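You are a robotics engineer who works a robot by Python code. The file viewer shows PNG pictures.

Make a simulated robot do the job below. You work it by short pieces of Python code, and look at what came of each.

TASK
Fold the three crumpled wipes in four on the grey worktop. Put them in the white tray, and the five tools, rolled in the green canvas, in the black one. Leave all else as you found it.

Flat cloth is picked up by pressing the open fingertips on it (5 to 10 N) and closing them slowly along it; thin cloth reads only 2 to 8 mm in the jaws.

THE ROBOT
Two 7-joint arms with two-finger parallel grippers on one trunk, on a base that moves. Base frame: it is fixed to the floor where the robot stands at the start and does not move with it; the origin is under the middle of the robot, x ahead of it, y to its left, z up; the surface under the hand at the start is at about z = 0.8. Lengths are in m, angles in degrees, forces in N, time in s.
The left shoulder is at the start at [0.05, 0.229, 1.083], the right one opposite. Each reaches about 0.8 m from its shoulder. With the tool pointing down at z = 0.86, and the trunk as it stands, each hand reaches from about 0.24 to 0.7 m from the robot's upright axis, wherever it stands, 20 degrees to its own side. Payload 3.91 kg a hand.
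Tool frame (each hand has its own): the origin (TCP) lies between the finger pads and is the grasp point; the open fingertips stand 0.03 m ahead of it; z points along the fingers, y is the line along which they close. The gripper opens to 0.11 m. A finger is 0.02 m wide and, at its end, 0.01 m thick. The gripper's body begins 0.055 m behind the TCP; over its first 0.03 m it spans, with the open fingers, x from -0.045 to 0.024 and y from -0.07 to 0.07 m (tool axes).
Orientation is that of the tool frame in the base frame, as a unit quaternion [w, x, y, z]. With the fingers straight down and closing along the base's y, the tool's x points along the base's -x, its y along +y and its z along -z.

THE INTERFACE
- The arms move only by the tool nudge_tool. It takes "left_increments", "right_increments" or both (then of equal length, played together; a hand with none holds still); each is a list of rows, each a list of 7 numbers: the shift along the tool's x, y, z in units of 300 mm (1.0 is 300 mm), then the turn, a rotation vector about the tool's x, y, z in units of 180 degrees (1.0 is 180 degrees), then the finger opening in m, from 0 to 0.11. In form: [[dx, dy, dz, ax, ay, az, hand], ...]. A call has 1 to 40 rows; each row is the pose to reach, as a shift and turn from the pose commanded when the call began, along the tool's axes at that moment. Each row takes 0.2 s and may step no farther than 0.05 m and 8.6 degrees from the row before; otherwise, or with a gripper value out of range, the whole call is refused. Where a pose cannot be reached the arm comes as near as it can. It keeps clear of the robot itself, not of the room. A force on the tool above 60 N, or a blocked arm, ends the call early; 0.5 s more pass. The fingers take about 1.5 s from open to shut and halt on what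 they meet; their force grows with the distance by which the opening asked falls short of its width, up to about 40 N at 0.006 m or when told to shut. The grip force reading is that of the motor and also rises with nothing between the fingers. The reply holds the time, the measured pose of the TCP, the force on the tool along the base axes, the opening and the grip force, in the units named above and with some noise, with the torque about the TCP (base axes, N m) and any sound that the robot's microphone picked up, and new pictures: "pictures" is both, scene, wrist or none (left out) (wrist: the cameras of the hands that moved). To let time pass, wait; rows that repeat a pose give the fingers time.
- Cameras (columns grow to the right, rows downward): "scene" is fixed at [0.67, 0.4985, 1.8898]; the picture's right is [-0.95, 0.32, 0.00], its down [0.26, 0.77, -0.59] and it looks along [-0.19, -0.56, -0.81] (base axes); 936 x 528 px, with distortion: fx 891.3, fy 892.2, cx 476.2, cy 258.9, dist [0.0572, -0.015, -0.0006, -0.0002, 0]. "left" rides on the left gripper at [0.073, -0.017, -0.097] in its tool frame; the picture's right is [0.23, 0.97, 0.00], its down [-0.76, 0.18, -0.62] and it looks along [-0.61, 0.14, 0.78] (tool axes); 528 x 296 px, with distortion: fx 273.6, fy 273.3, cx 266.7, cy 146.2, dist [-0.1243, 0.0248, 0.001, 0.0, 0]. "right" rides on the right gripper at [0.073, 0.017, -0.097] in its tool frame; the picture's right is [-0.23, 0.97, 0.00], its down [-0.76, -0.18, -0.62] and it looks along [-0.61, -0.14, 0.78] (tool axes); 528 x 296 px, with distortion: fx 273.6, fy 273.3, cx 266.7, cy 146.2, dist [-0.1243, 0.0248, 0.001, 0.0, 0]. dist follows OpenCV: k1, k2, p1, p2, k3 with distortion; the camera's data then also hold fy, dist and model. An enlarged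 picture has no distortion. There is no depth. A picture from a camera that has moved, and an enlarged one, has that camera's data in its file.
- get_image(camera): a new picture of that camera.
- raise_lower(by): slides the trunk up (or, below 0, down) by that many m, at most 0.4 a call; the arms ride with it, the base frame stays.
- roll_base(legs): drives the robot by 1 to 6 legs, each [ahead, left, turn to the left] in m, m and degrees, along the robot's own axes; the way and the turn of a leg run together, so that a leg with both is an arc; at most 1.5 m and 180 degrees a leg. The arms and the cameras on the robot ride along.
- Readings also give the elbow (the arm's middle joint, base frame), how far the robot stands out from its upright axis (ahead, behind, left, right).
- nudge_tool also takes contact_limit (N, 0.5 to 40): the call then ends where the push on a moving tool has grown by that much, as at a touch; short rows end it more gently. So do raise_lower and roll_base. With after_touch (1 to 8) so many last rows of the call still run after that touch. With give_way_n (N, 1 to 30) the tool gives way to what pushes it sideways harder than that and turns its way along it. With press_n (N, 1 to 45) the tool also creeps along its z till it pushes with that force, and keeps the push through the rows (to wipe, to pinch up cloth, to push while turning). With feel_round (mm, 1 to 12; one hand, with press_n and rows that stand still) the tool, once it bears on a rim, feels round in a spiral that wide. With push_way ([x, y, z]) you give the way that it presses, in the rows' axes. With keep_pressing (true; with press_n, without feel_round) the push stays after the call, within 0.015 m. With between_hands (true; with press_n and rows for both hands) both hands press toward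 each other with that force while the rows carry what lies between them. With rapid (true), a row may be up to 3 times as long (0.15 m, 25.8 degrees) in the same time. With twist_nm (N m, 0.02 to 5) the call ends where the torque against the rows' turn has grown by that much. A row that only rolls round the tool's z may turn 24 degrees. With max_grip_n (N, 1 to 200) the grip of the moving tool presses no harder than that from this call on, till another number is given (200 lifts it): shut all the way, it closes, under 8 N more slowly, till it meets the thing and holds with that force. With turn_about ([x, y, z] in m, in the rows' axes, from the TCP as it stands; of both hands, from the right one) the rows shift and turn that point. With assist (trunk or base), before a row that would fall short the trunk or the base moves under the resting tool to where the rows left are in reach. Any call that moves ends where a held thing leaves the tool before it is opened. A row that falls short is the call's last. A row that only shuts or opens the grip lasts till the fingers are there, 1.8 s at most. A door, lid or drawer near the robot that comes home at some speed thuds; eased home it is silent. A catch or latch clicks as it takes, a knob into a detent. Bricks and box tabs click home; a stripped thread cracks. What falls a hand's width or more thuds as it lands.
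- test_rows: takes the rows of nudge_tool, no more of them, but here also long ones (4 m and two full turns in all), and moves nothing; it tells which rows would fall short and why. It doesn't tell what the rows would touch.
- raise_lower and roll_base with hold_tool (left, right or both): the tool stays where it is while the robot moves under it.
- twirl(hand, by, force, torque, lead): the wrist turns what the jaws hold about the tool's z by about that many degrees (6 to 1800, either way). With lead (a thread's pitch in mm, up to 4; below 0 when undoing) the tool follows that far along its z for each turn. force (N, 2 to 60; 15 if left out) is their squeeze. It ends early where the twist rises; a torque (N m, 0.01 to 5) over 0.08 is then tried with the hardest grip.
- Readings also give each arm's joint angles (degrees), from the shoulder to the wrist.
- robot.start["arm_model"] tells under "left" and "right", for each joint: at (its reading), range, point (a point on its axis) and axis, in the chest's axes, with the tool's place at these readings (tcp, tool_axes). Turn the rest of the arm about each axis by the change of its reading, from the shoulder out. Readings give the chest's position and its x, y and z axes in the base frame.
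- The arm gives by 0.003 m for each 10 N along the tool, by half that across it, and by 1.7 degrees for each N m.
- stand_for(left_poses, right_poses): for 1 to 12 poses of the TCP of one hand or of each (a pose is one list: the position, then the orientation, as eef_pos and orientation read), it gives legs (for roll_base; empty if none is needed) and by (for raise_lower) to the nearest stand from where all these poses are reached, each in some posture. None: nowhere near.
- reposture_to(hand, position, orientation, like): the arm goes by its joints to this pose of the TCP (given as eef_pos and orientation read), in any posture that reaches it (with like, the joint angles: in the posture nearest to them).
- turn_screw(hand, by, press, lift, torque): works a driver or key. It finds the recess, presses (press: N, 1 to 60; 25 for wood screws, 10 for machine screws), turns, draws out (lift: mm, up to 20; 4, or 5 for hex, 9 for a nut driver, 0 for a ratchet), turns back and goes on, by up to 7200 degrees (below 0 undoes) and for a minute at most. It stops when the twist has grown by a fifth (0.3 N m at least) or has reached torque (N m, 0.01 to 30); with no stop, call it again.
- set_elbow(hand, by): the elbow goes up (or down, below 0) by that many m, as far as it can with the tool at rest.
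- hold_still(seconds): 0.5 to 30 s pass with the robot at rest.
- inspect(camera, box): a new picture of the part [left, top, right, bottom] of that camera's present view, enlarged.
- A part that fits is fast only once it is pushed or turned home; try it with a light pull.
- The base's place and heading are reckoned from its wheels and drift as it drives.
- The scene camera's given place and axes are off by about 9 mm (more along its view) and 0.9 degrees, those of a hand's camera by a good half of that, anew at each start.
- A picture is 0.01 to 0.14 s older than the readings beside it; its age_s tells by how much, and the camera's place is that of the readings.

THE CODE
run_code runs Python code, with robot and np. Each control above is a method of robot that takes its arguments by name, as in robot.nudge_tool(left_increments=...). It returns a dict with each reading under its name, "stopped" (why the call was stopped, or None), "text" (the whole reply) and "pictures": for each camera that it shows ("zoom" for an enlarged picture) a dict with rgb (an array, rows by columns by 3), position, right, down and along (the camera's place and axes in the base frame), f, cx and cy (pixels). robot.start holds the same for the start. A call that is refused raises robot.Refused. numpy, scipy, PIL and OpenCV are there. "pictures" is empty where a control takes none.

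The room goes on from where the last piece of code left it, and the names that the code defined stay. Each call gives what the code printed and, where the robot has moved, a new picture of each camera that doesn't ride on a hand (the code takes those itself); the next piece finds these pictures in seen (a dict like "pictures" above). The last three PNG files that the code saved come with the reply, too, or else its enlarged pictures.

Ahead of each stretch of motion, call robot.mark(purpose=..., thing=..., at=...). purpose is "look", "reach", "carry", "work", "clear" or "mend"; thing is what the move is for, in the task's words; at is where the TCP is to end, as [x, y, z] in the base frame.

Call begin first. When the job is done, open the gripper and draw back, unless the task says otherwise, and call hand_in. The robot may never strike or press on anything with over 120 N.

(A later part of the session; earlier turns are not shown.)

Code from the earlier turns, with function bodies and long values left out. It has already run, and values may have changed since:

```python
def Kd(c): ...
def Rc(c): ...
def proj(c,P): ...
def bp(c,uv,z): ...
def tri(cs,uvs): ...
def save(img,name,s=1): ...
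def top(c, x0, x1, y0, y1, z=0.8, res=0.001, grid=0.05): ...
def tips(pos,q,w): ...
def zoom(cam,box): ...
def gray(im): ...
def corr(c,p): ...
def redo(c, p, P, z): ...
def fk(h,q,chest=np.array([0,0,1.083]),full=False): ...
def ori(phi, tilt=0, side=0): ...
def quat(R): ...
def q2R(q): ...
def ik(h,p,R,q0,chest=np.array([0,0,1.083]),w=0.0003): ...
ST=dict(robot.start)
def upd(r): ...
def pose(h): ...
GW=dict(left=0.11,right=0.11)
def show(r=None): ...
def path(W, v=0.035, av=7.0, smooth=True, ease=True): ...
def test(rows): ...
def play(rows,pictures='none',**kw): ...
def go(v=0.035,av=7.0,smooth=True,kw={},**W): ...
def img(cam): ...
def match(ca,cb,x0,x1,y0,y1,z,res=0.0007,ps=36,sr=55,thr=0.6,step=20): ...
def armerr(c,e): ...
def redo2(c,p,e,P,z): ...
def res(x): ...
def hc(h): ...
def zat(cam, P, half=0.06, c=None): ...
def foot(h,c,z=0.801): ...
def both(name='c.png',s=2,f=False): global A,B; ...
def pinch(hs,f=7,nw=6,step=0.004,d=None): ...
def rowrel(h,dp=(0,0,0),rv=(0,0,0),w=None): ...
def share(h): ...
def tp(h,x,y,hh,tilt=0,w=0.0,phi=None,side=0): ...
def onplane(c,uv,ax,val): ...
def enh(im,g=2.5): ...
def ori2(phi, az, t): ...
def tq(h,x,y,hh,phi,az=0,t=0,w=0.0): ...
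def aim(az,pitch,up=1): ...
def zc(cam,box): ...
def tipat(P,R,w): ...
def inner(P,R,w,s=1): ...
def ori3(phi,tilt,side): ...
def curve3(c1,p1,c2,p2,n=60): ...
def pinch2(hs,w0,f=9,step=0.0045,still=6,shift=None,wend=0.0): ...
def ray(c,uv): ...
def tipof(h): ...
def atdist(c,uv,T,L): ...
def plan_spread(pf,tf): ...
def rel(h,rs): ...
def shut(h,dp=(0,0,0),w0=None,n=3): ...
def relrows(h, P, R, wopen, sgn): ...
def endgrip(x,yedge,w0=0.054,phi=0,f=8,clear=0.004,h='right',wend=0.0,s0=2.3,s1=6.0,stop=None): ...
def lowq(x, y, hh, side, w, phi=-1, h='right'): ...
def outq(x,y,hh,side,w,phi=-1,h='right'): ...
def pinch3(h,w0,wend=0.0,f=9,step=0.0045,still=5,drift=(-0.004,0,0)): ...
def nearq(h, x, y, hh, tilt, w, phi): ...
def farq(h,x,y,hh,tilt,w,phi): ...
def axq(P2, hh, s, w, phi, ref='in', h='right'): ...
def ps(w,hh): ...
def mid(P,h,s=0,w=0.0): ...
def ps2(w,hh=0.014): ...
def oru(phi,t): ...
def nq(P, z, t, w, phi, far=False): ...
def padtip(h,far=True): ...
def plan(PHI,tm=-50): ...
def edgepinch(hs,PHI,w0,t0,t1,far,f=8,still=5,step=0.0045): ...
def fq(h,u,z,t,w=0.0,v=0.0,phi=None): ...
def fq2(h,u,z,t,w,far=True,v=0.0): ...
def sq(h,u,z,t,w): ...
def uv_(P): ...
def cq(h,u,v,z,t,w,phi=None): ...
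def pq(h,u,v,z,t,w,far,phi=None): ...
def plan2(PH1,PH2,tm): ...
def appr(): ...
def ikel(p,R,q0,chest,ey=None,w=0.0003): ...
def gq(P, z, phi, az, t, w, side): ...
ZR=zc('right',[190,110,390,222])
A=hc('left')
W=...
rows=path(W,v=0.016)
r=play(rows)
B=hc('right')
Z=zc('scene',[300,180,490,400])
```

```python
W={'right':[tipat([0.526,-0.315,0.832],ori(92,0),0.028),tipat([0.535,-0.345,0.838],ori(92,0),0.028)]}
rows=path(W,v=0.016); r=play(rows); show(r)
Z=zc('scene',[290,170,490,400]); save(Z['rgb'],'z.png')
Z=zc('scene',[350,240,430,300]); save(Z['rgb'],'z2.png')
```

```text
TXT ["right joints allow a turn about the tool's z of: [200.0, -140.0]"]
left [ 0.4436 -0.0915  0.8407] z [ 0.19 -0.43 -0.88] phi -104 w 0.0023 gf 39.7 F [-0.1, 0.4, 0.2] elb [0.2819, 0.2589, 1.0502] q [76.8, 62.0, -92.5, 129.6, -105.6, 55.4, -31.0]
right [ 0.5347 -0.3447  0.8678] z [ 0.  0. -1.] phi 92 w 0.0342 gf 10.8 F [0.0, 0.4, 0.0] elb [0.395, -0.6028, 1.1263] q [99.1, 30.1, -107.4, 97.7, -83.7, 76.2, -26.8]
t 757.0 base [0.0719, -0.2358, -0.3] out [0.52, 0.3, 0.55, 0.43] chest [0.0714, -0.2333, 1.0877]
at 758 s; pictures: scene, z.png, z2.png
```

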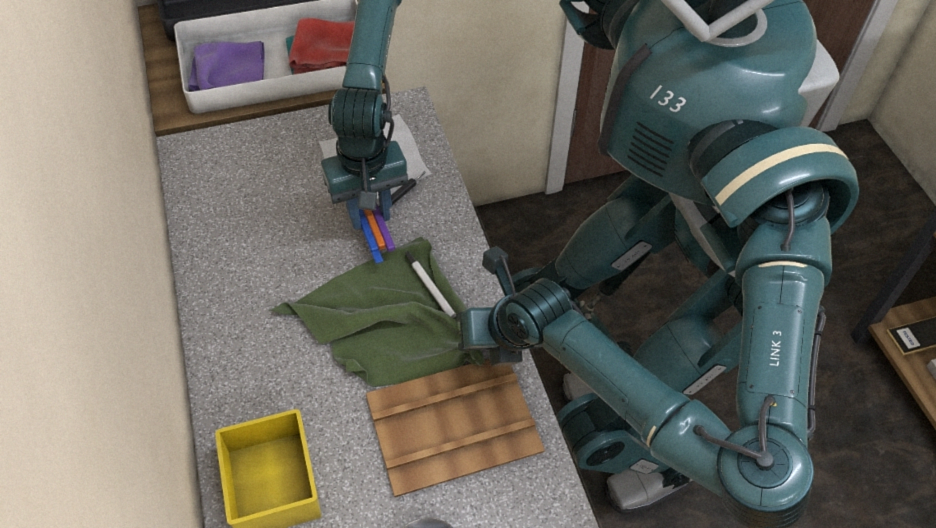

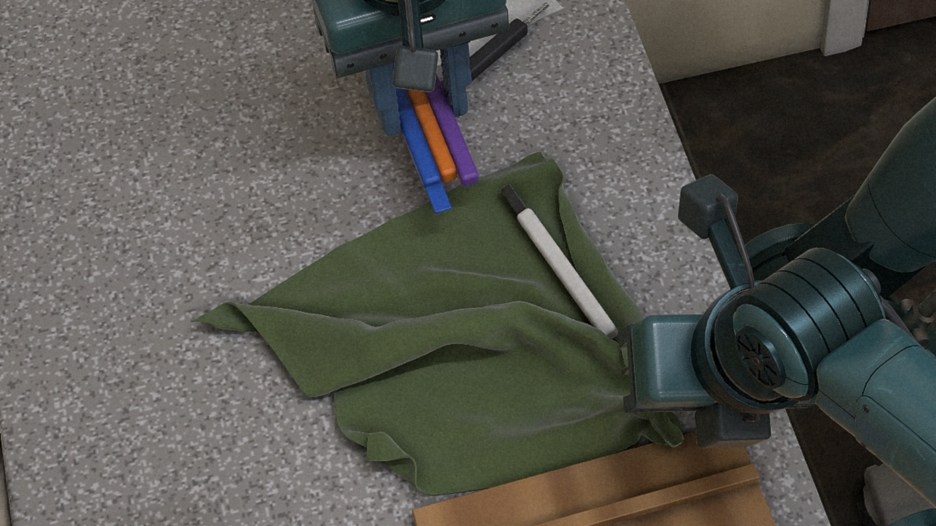

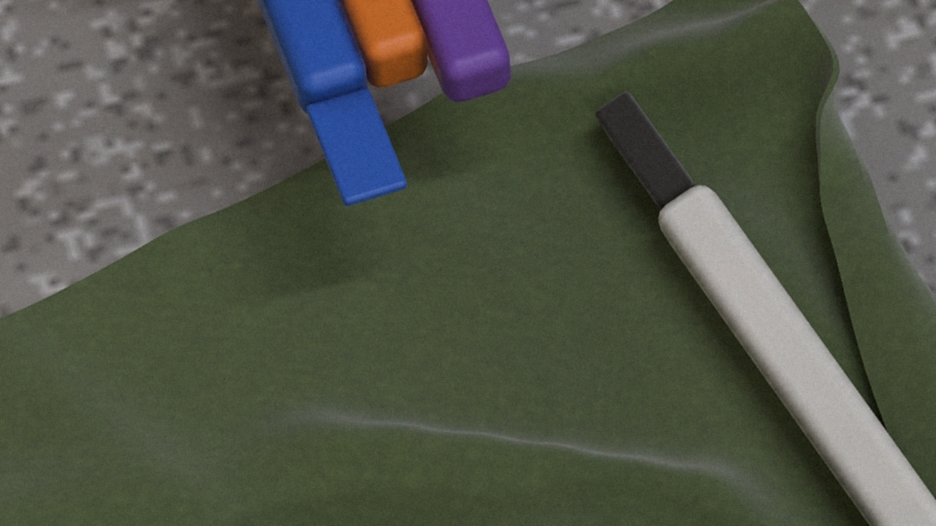

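```python
robot.mark(purpose='mend',thing='tools: park three on the worktop',at=[0.635,-0.465,0.838])
W={'right':[tipat([0.595,-0.41,0.84],ori(91,0),0.028),tipat([0.634,-0.463,0.826],ori(90,0),0.028),tipat([0.635,-0.465,0.8085],ori(90,0),0.028)]}
rows=path(W,v=0.018); print(test(rows)); r=play(rows); show(r)
B=hc('right'); save(B['rgb'],'r.png',2)
Z=zc('scene',[270,130,500,400]); save(top(Z,0.39,0.71,-0.50,-0.06,z=0.811,res=0.0004,grid=0.02),'t.png')
```

```text
every row is in reach
TXT ["right joints allow a turn about the tool's z of: [230.0, -110.0]"]
left [ 0.4434 -0.0915  0.8407] z [ 0.19 -0.43 -0.88] phi -104 w 0.0023 gf 40.6 F [0.1, 1.0, -0.2] elb [0.2819, 0.2589, 1.0502] q [76.7, 62.0, -92.6, 129.5, -105.8, 55.3, -31.0]
right [ 0.6352 -0.465   0.839 ] z [-0.  0. -1.] phi 90 w 0.0342 gf 10.8 F [-0.1, 0.3, 1.5] elb [0.388, -0.6198, 1.1] q [93.7, 33.7, -108.3, 71.4, -81.6, 75.8, -54.3]
t 761.7 base [0.0719, -0.2358, -0.3] out [0.62, 0.3, 0.55, 0.46] chest [0.071, -0.2332, 1.0886]
at 763 s; pictures: scene, r.png, t.png
```

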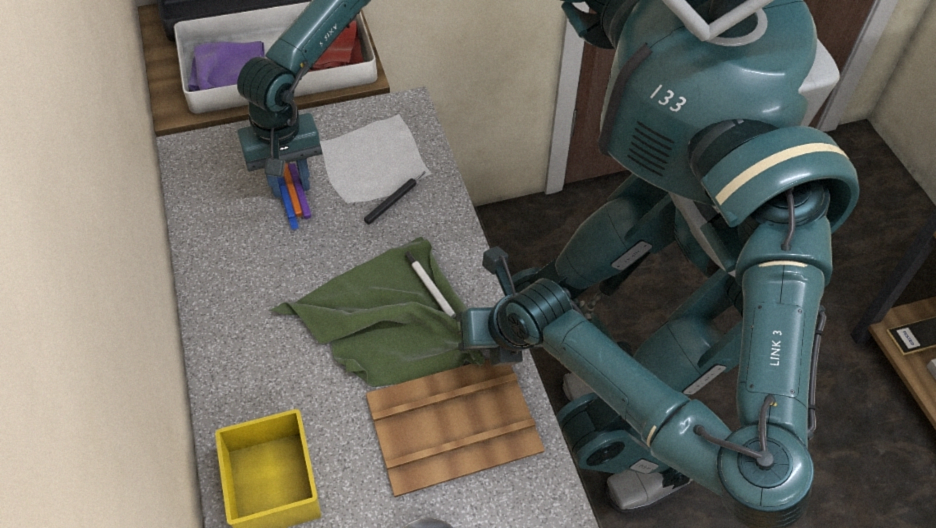

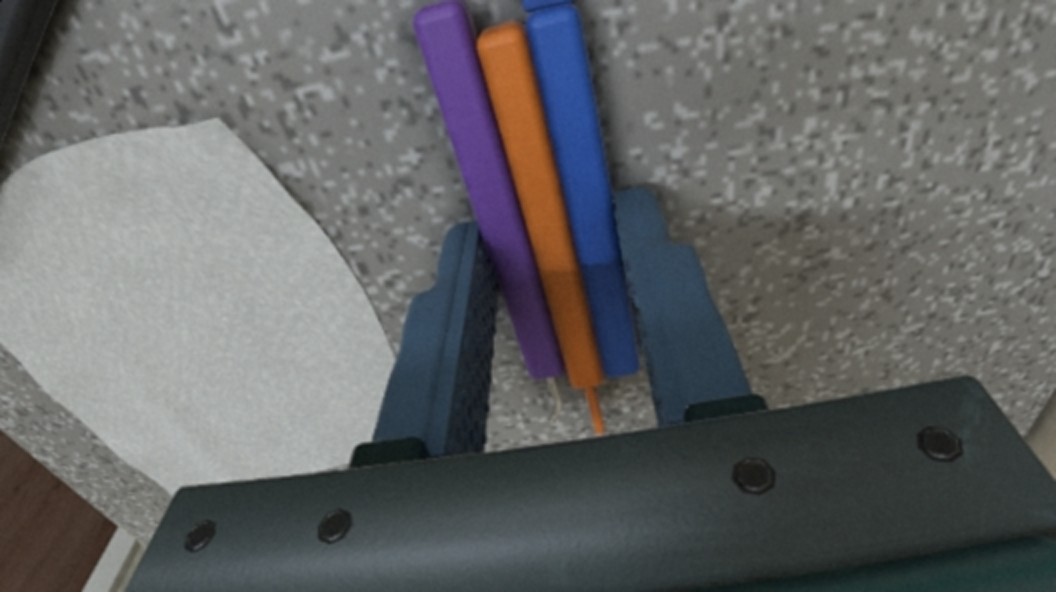

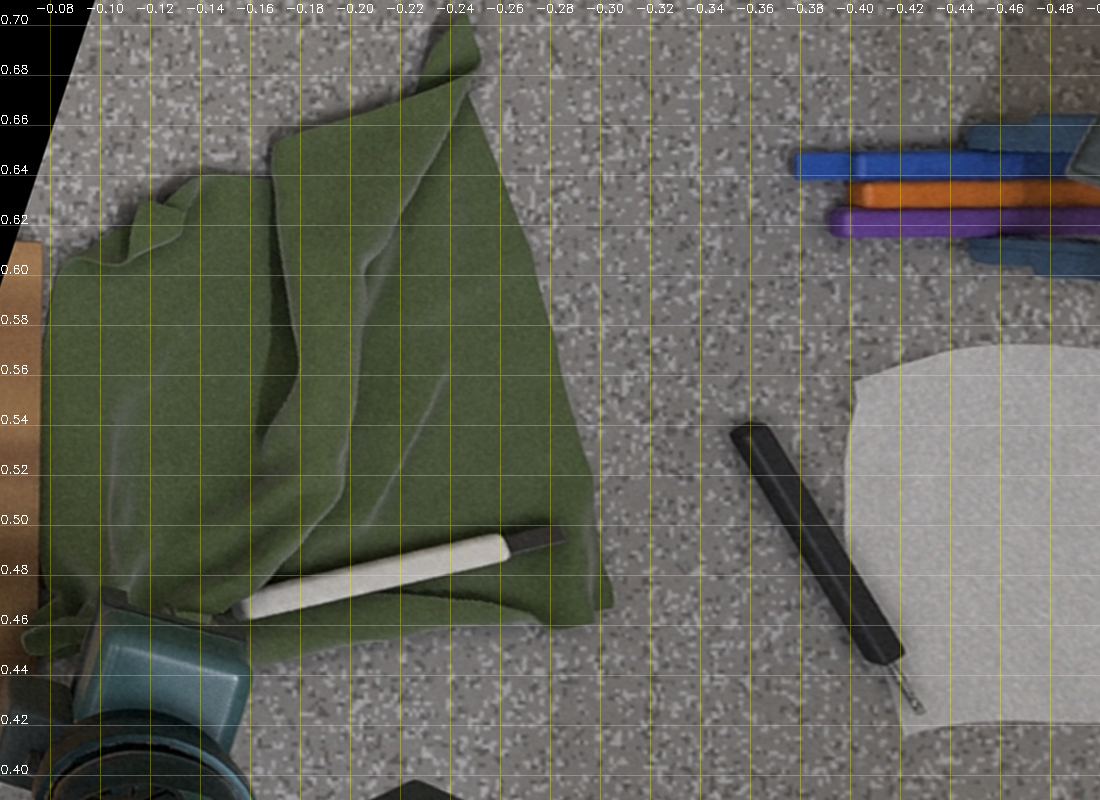

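```python
robot.mark(purpose='reach',thing='black tool',at=[0.505,-0.383,0.868])
p,R=pose('right')
rows={'right':[(p,R,0.042)]}; r=play(rows)
W={'right':[tipat([0.634,-0.464,0.836],ori(90,0),0.042),tipat([0.57,-0.425,0.852],ori(60,0),0.034),tipat([0.506,-0.384,0.838],ori(33,0),0.026)]}
rows=path(W,v=0.03); print(test(rows)); r=play(rows); show(r)
B=hc('right'); save(foot('right',B,0.806),'r.png',2)
save(top(B,0.42,0.60,-0.46,-0.30,z=0.811,res=0.00025,grid=0.02),'t2.png')
```

```text
every row is in reach
TXT ["right joints allow a turn about the tool's z of: [140.0, -200.0]"]
left [ 0.4436 -0.0915  0.8407] z [ 0.19 -0.43 -0.88] phi -104 w 0.0023 gf 39.8 F [0.1, 0.6, 0.2] elb [0.2819, 0.2589, 1.0502] q [76.8, 62.0, -92.5, 129.6, -105.7, 55.4, -31.0]
right [ 0.5067 -0.3835  0.8678] z [-0.  0. -1.] phi 33 w 0.0273 gf 0.0 F [-0.1, 0.4, 0.3] elb [0.3701, -0.6409, 1.1352] q [102.3, 38.2, -110.9, 106.9, -84.2, 74.5, 33.0]
t 766.8 base [0.0719, -0.2358, -0.3] out [0.53, 0.3, 0.55, 0.47] chest [0.0713, -0.2332, 1.0881]
at 767 s; pictures: scene, r.png, t2.png
```

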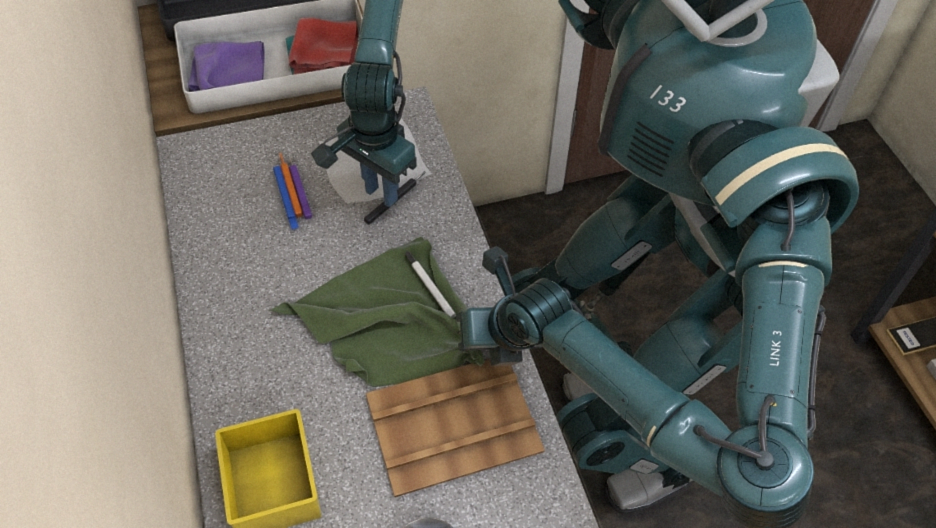

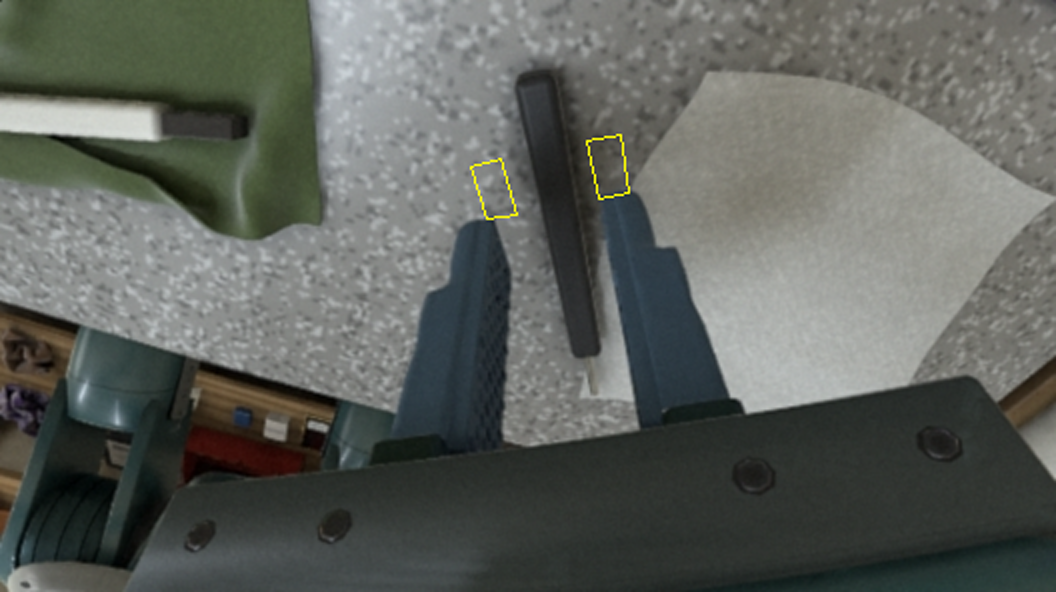

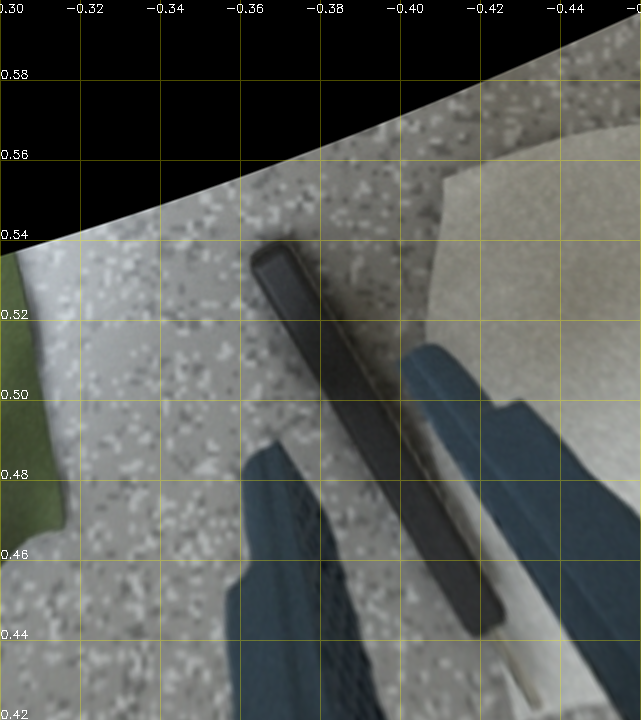

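```python
R0=ori(31,0)
rows=path({'right':[tipat([0.505,-0.3853,0.8078],R0,0.024)]},v=0.016); r=play(rows)
r=upd(robot.nudge_tool(right_increments=[rowrel('right',w=0.003)],pictures='none',max_grip_n=12)); GW['right']=0.003; show(r)
if ST['right_grasp_force']>8 and 0.008<ST['right_grip_width']<0.016:
    robot.mark(purpose='carry',thing='black tool onto the stack',at=[0.6235,-0.448,0.851])
    W={'right':[tipat([0.506,-0.385,0.832],R0,0.003),tipat([0.565,-0.41,0.848],ori(62,0),0.003),tipat([0.6235,-0.448,0.834],ori(90,0),0.003)]}
    rows=path(W,v=0.025); print(test(rows)); r=play(rows); show(r)
B=hc('right'); save(B['rgb'],'r.png',2)
Z=zc('scene',[250,140,350,240]); save(Z['rgb'],'z.png')
```

```text
TXT ["right joints allow a turn about the tool's z of: [140.0, -200.0]"]
left [ 0.4436 -0.0915  0.8407] z [ 0.19 -0.43 -0.88] phi -104 w 0.0023 gf 40.3 F [-0.1, 0.6, 0.4] elb [0.283, 0.259, 1.0531] q [78.1, 62.0, -94.0, 129.6, -105.5, 54.8, -30.8]
right [ 0.5047 -0.3854  0.8378] z [ 0.  0. -1.] phi 31 w 0.0113 gf 10.4 F [0.2, 0.5, 0.4] elb [0.3739, -0.6381, 1.1249] q [100.2, 37.6, -114.0, 106.8, -87.3, 70.6, 35.8]
t 769.7 base [0.0719, -0.2358, -0.3] out [0.53, 0.3, 0.55, 0.47] chest [0.0712, -0.2332, 1.0878]
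every row is in reach
TXT ["right joints allow a turn about the tool's z of: [220.0, -120.0]"]
left [ 0.4435 -0.0916  0.8407] z [ 0.19 -0.43 -0.88] phi -104 w 0.0023 gf 39.7 F [-0.1, 0.3, 0.3] elb [0.283, 0.259, 1.0531] q [78.1, 62.0, -94.0, 129.6, -105.5, 54.8, -30.8]
right [ 0.6235 -0.448   0.8638] z [ 0.  0. -1.] phi 90 w 0.0113 gf 10.7 F [-0.1, 0.6, 0.0] elb [0.3849, -0.6219, 1.112] q [96.4, 34.3, -107.0, 76.2, -81.5, 78.3, -49.9]
t 772.4 base [0.0719, -0.2358, -0.3] out [0.61, 0.3, 0.55, 0.46] chest [0.0712, -0.2333, 1.0878]
at 772 s; pictures: scene, r.png, z.png
```

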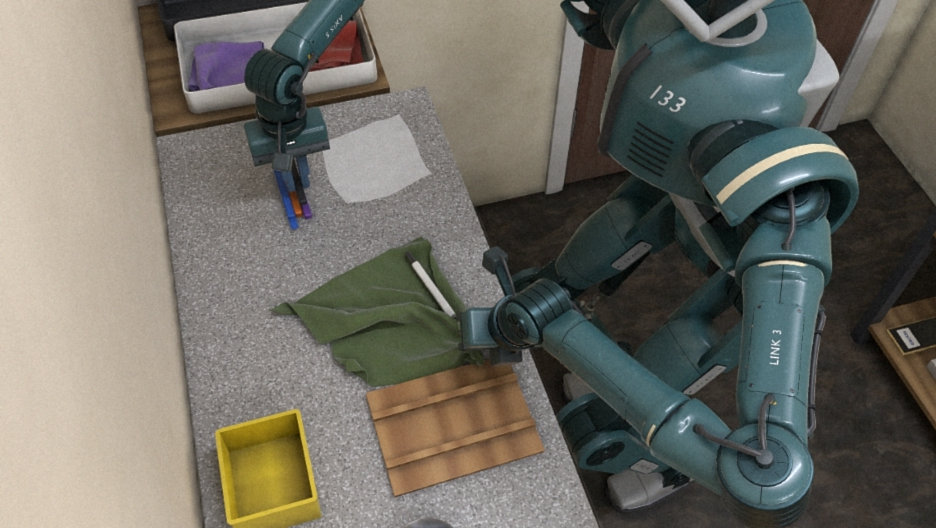

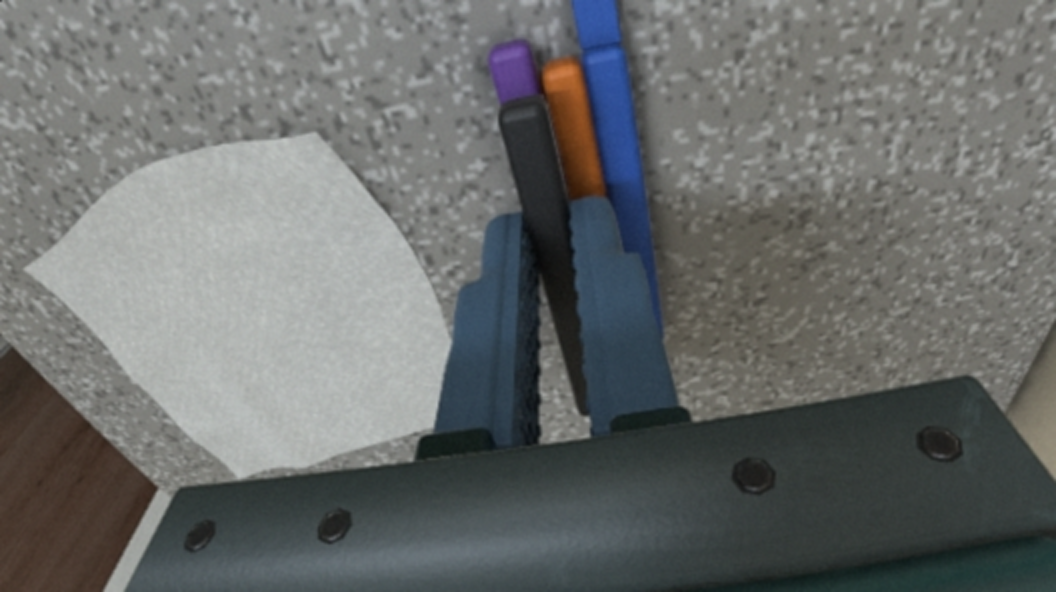

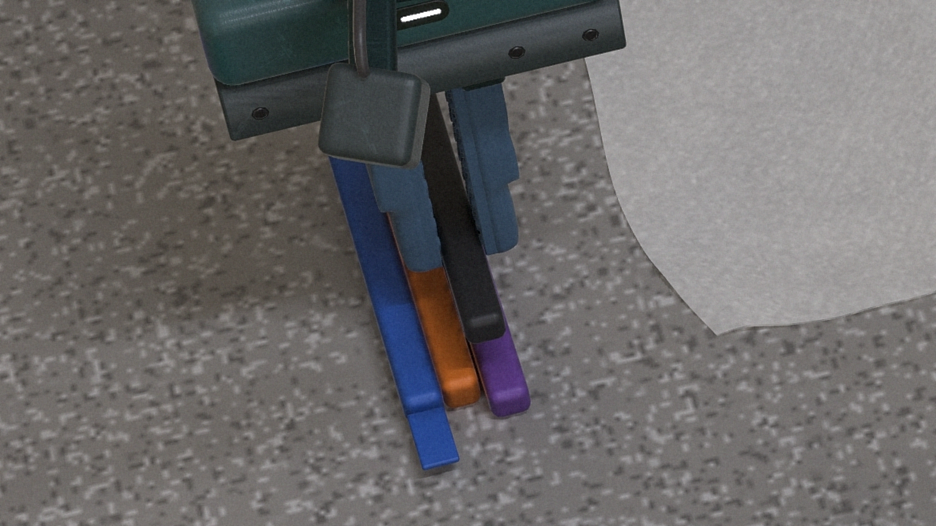

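```python
rows=path({'right':[tipat([0.6238,-0.447,0.8200],ori(90,0),0.003)]},v=0.008); r=play(rows); print(ST['right_wrist_force'],tipof('right'))
if ST['right_wrist_force'][2]<1.0:
    r=upd(robot.nudge_tool(right_increments=[rowrel('right',dp=(0,0,-0.001))],pictures='none')); print(ST['right_wrist_force'],tipof('right'))
r=upd(robot.nudge_tool(right_increments=[rowrel('right',w=0.018)],pictures='none')); GW['right']=0.018
robot.mark(purpose='reach',thing='white tool',at=[0.482,-0.236,0.87])
W={'right':[tipat([0.6238,-0.447,0.845],ori(90,0),0.018),tipat([0.55,-0.34,0.86],ori(97,0),0.022),tipat([0.483,-0.24,0.84],ori(103,0),0.022)]}
rows=path(W,v=0.03); print(test(rows)); r=play(rows); show(r)
B=hc('right'); save(foot('right',B,0.806),'r.png',2)
save(top(B,0.42,0.56,-0.34,-0.16,z=0.811,res=0.00025,grid=0.02),'t2.png')
Z=zc('scene',[250,140,350,240]); save(Z['rgb'],'z.png')
```

```text
[0.1, 0.5, 0.9] [ 0.6241 -0.4466  0.8204]
[-0.2, -0.1, 3.2] [ 0.6241 -0.4466  0.8203]
every row is in reach
TXT ["right joints allow a turn about the tool's z of: [220.0, -150.0]"]
left [ 0.4436 -0.0916  0.8407] z [ 0.19 -0.42 -0.89] phi -104 w 0.0023 gf 39.9 F [-0.2, 0.9, 0.1] elb [0.2829, 0.2589, 1.0519] q [78.2, 62.0, -93.9, 129.7, -105.3, 54.9, -30.8]
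right [ 0.4829 -0.2397  0.8704] z [ 0.  0. -1.] phi 103 w 0.0223 gf 0.0 F [0.3, 0.3, 0.3] elb [0.421, -0.526, 1.1321] q [99.5, 15.1, -105.6, 99.1, -82.7, 75.5, -21.1]
t 777.2 base [0.0719, -0.2358, -0.3] out [0.47, 0.3, 0.55, 0.35] chest [0.0712, -0.2332, 1.0869]
at 777 s; pictures: scene, r.png, t2.png, z.png
```

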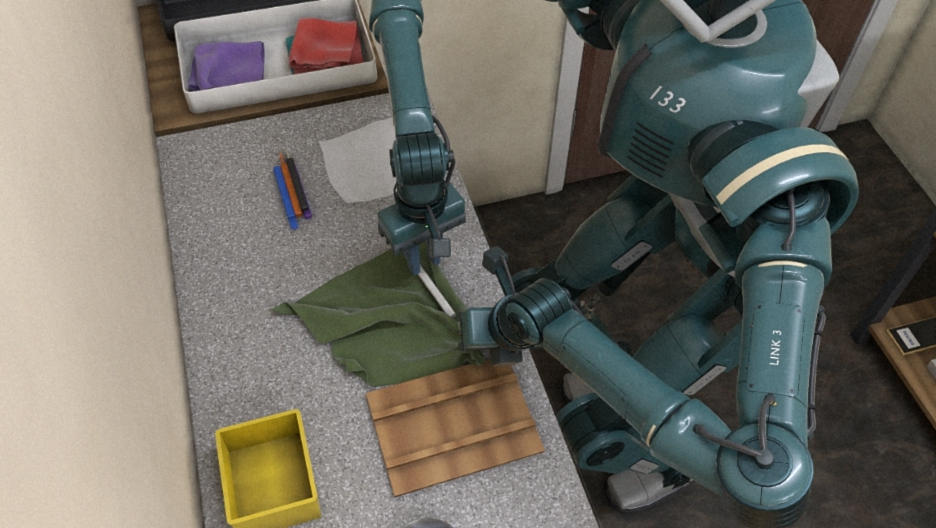

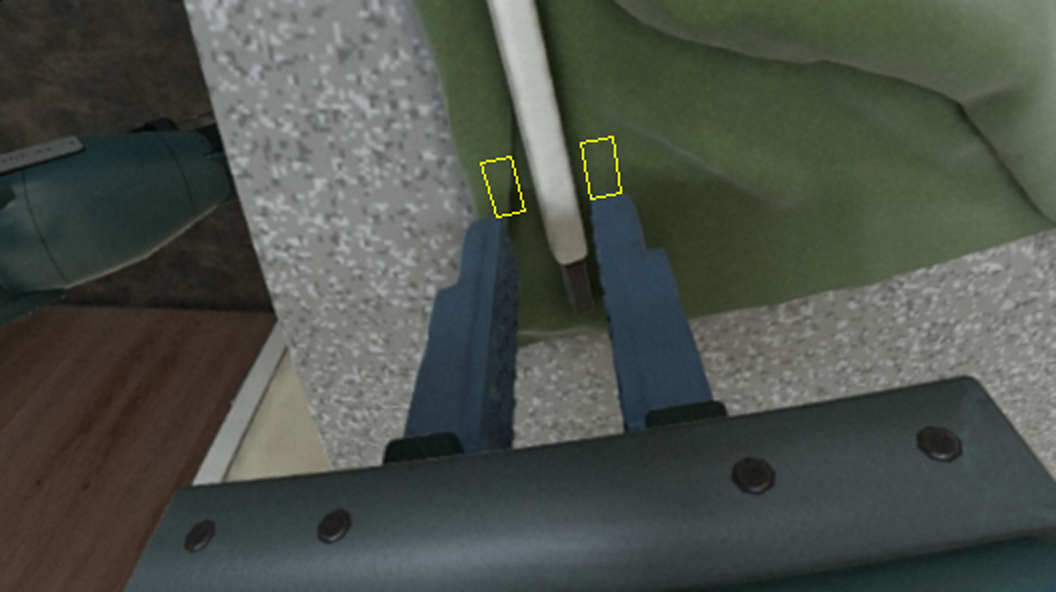

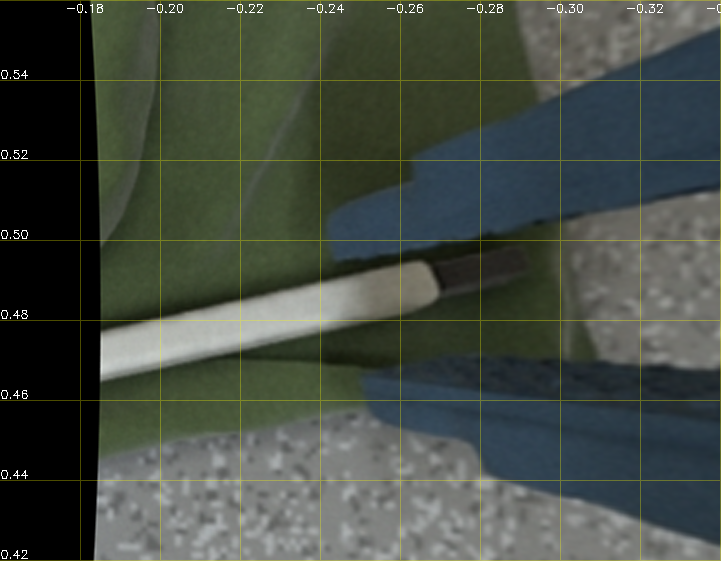

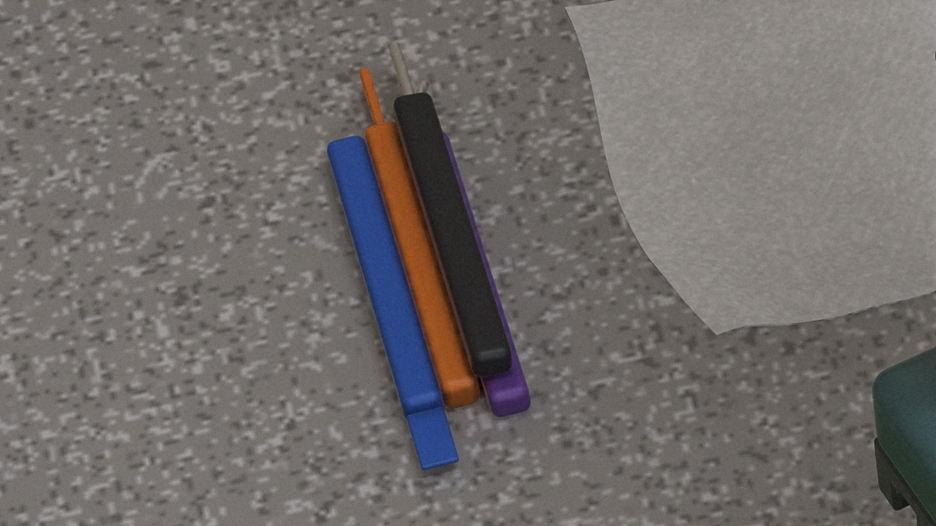

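```python
R0=ori(102,0)
rows=path({'right':[tipat([0.4843,-0.246,0.8085],R0,0.020)]},v=0.016); r=play(rows); print(ST['right_wrist_force'])
r=upd(robot.nudge_tool(right_increments=[rowrel('right',w=0.003)],pictures='none',max_grip_n=14)); GW['right']=0.003; show(r)
if ST['right_grasp_force']>9 and 0.008<ST['right_grip_width']<0.016:
    robot.mark(purpose='carry',thing='white tool onto the stack',at=[0.647,-0.497,0.851])
    W={'right':[tipat([0.487,-0.257,0.822],R0,0.003),tipat([0.505,-0.29,0.843],ori(100,0),0.003)]}
    rows=path(W,v=0.016); r=play(rows); show(r)
B=hc('right'); save(B['rgb'],'r.png',2)
Z=zc('scene',[290,170,490,400]); save(Z['rgb'],'z.png')
```

```text
[0.5, 0.6, 0.9]
TXT ["right joints allow a turn about the tool's z of: [190.0, -150.0]"]
left [ 0.4436 -0.0916  0.8407] z [ 0.19 -0.43 -0.88] phi -104 w 0.0023 gf 39.7 F [0.0, 1.0, 0.1] elb [0.2829, 0.2589, 1.0519] q [78.2, 62.0, -94.0, 129.7, -105.3, 54.9, -30.8]
right [ 0.4844 -0.2467  0.8384] z [-0. -0. -1.] phi 102 w 0.0101 gf 17.7 F [0.1, 0.6, 0.4] elb [0.423, -0.5271, 1.1148] q [96.5, 15.3, -108.1, 98.6, -85.8, 73.2, -20.8]
t 779.6 base [0.0719, -0.2358, -0.3] out [0.48, 0.3, 0.55, 0.35] chest [0.0712, -0.2332, 1.0869]
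TXT ["right joints allow a turn about the tool's z of: [200.0, -140.0]"]
left [ 0.4436 -0.0915  0.8407] z [ 0.19 -0.43 -0.88] phi -104 w 0.0023 gf 39.9 F [-0.2, 0.8, 0.3] elb [0.2829, 0.2589, 1.0519] q [78.2, 62.0, -93.9, 129.7, -105.3, 54.9, -30.8]
right [ 0.5052 -0.2906  0.8728] z [ 0.01  0.   -1.  ] phi 100 w 0.0101 gf 18.2 F [0.1, 0.5, 0.3] elb [0.409, -0.568, 1.1319] q [100.0, 23.1, -106.4, 100.4, -83.2, 76.0, -25.1]
t 781.2 base [0.0719, -0.2358, -0.3] out [0.5, 0.3, 0.55, 0.39] chest [0.0713, -0.2332, 1.0869]
at 781 s; pictures: scene, r.png, z.png
```

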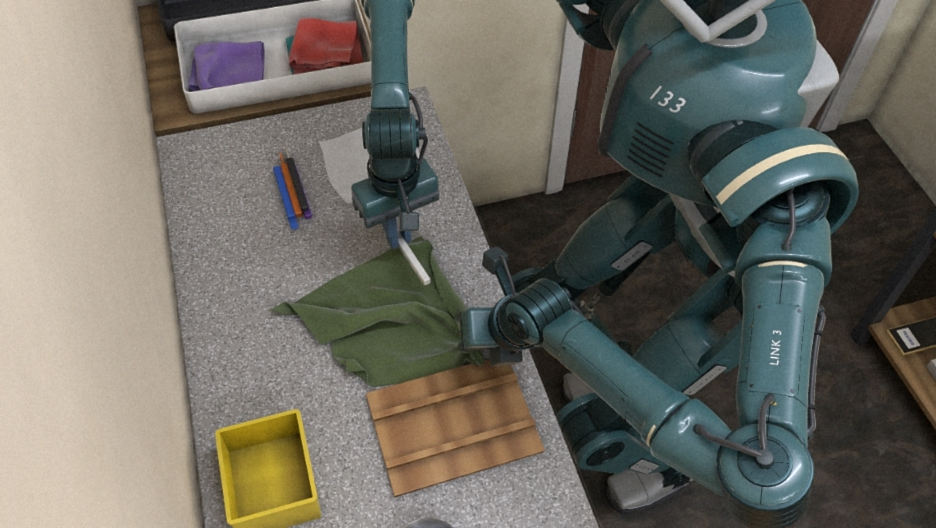

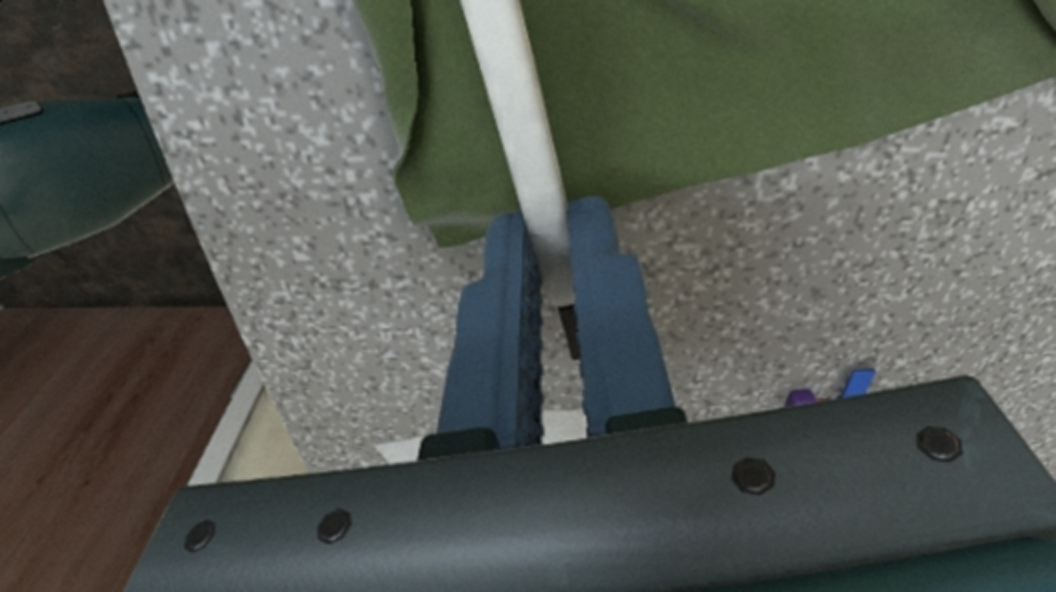

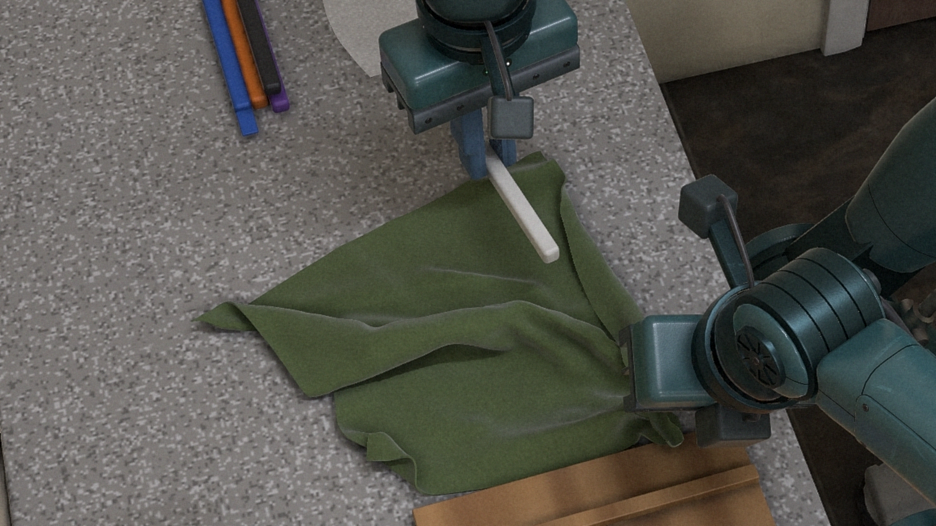

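```python
W={'right':[tipat([0.58,-0.40,0.857],ori(95,0),0.003),tipat([0.643,-0.49,0.85],ori(90,0),0.003),tipat([0.6465,-0.496,0.836],ori(90,0),0.003)]}
rows=path(W,v=0.025); print(test(rows)); r=play(rows); show(r)
ZR=zc('right',[200,0,360,180]); save(ZR['rgb'],'r.png',2)
Z=zc('scene',[250,140,350,240]); save(Z['rgb'],'z.png')
B=hc('right'); save(top(B,0.60,0.68,-0.54,-0.42,z=0.811,res=0.00015,grid=0.01),'t2.png')
```

```text
every row is in reach
TXT ["right joints allow a turn about the tool's z of: [230.0, -110.0]"]
left [ 0.4436 -0.0915  0.8407] z [ 0.19 -0.43 -0.88] phi -104 w 0.0023 gf 40.3 F [-0.1, 0.6, 0.2] elb [0.2831, 0.259, 1.053] q [78.2, 62.0, -94.0, 129.6, -105.4, 54.8, -30.8]
right [ 0.6466 -0.4954  0.8664] z [ 0. -0. -1.] phi 90 w 0.0101 gf 17.5 F [0.3, 0.5, 0.1] elb [0.3821, -0.628, 1.109] q [95.8, 35.5, -106.9, 67.9, -80.5, 79.4, -59.6]
t 784.2 base [0.0719, -0.2358, -0.3] out [0.63, 0.3, 0.55, 0.46] chest [0.0712, -0.2331, 1.0876]
at 784 s; pictures: scene, r.png, z.png, t2.png
```

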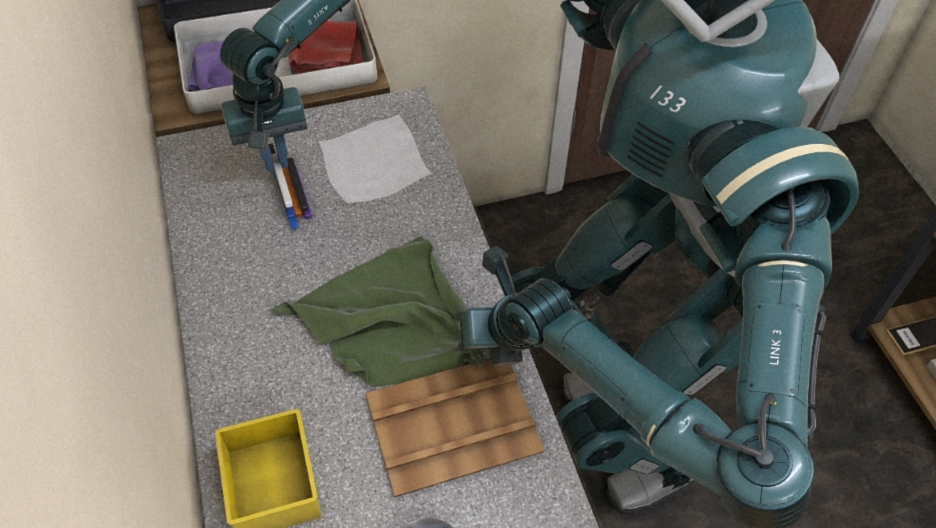

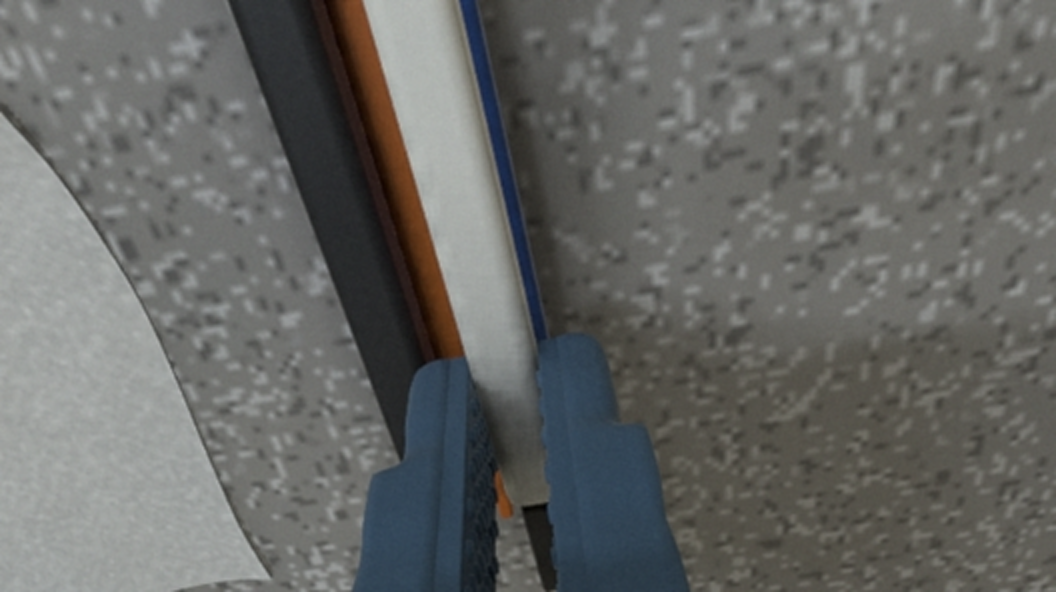

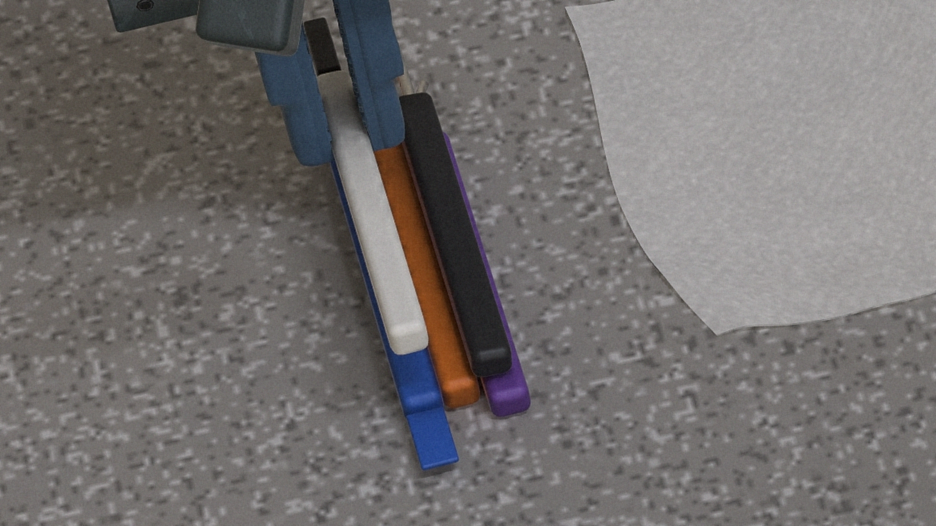

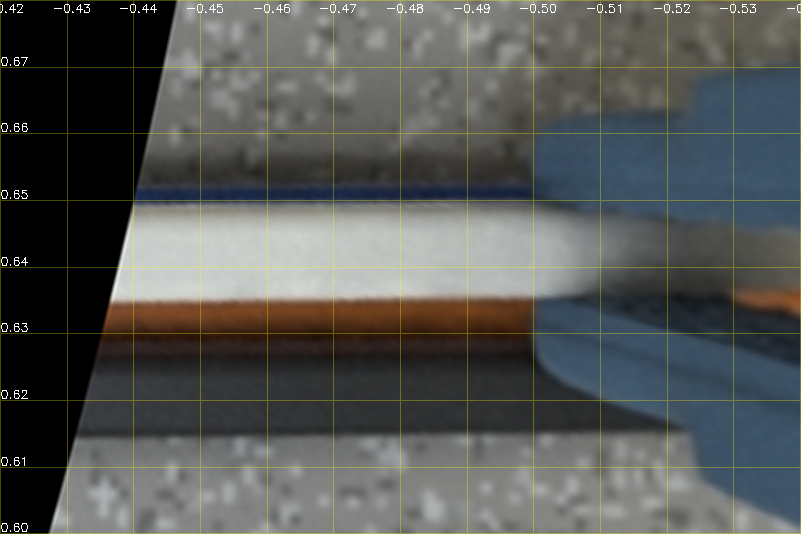

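```python
rows=path({'right':[tipat([0.6467,-0.496,0.8208],ori(90,0),0.003)]},v=0.007); r=play(rows); print(ST['right_wrist_force'],tipof('right'))
if ST['right_wrist_force'][2]<0.9:
    r=upd(robot.nudge_tool(right_increments=[rowrel('right',dp=(0,0,-0.001))],pictures='none')); print(ST['right_wrist_force'],tipof('right'))
r=upd(robot.nudge_tool(right_increments=[rowrel('right',dp=(0.0005,0,0),w=0.0145)],pictures='none')); GW['right']=0.0145
print(ST['right_grip_width'],ST['right_grasp_force'])
if ST['right_grasp_force']<1:
    robot.mark(purpose='mend',thing='green canvas: go to near-right corner',at=[0.478,-0.29,0.87])
    P=tipof('right')
    W={'right':[tipat([P[0],P[1],0.835],ori(90,0),0.0145),tipat([P[0]-0.003,P[1]+0.003,0.852],ori(90,0),0.016),tipat([0.56,-0.39,0.865],ori(92,0),0.035),tipat([0.478,-0.292,0.842],ori(95,0),0.045)]}
    rows=path(W,v=0.028); print(test(rows)); r=play(rows); show(r)
B=hc('right'); save(foot('right',B,0.803),'r.png',2)
save(top(B,0.42,0.56,-0.36,-0.22,z=0.803,res=0.0002,grid=0.02),'t2.png')
Z=zc('scene',[250,140,350,240]); save(Z['rgb'],'z.png')
```

```text
[0.1, 0.5, 0.1] [ 0.6468 -0.4956  0.8212]
[0.2, 0.4, 0.1] [ 0.6467 -0.4957  0.8201]
0.0142 0.0
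every row is in reach
TXT ["right joints allow a turn about the tool's z of: [190.0, -150.0]"]
left [ 0.4436 -0.0916  0.8407] z [ 0.19 -0.42 -0.89] phi -104 w 0.0023 gf 40.2 F [-0.1, 0.8, 0.2] elb [0.283, 0.259, 1.052] q [78.3, 62.0, -93.9, 129.7, -105.3, 54.9, -30.8]
right [ 0.4793 -0.2917  0.8724] z [ 0.  0. -1.] phi 95 w 0.0447 gf 0.1 F [0.1, 0.4, 0.2] elb [0.406, -0.5741, 1.1372] q [101.1, 24.4, -107.2, 106.4, -83.7, 75.1, -15.6]
t 789.0 base [0.0719, -0.2358, -0.3] out [0.47, 0.3, 0.55, 0.4] chest [0.0711, -0.2332, 1.0866]
at 789 s; pictures: scene, r.png, t2.png, z.png
```

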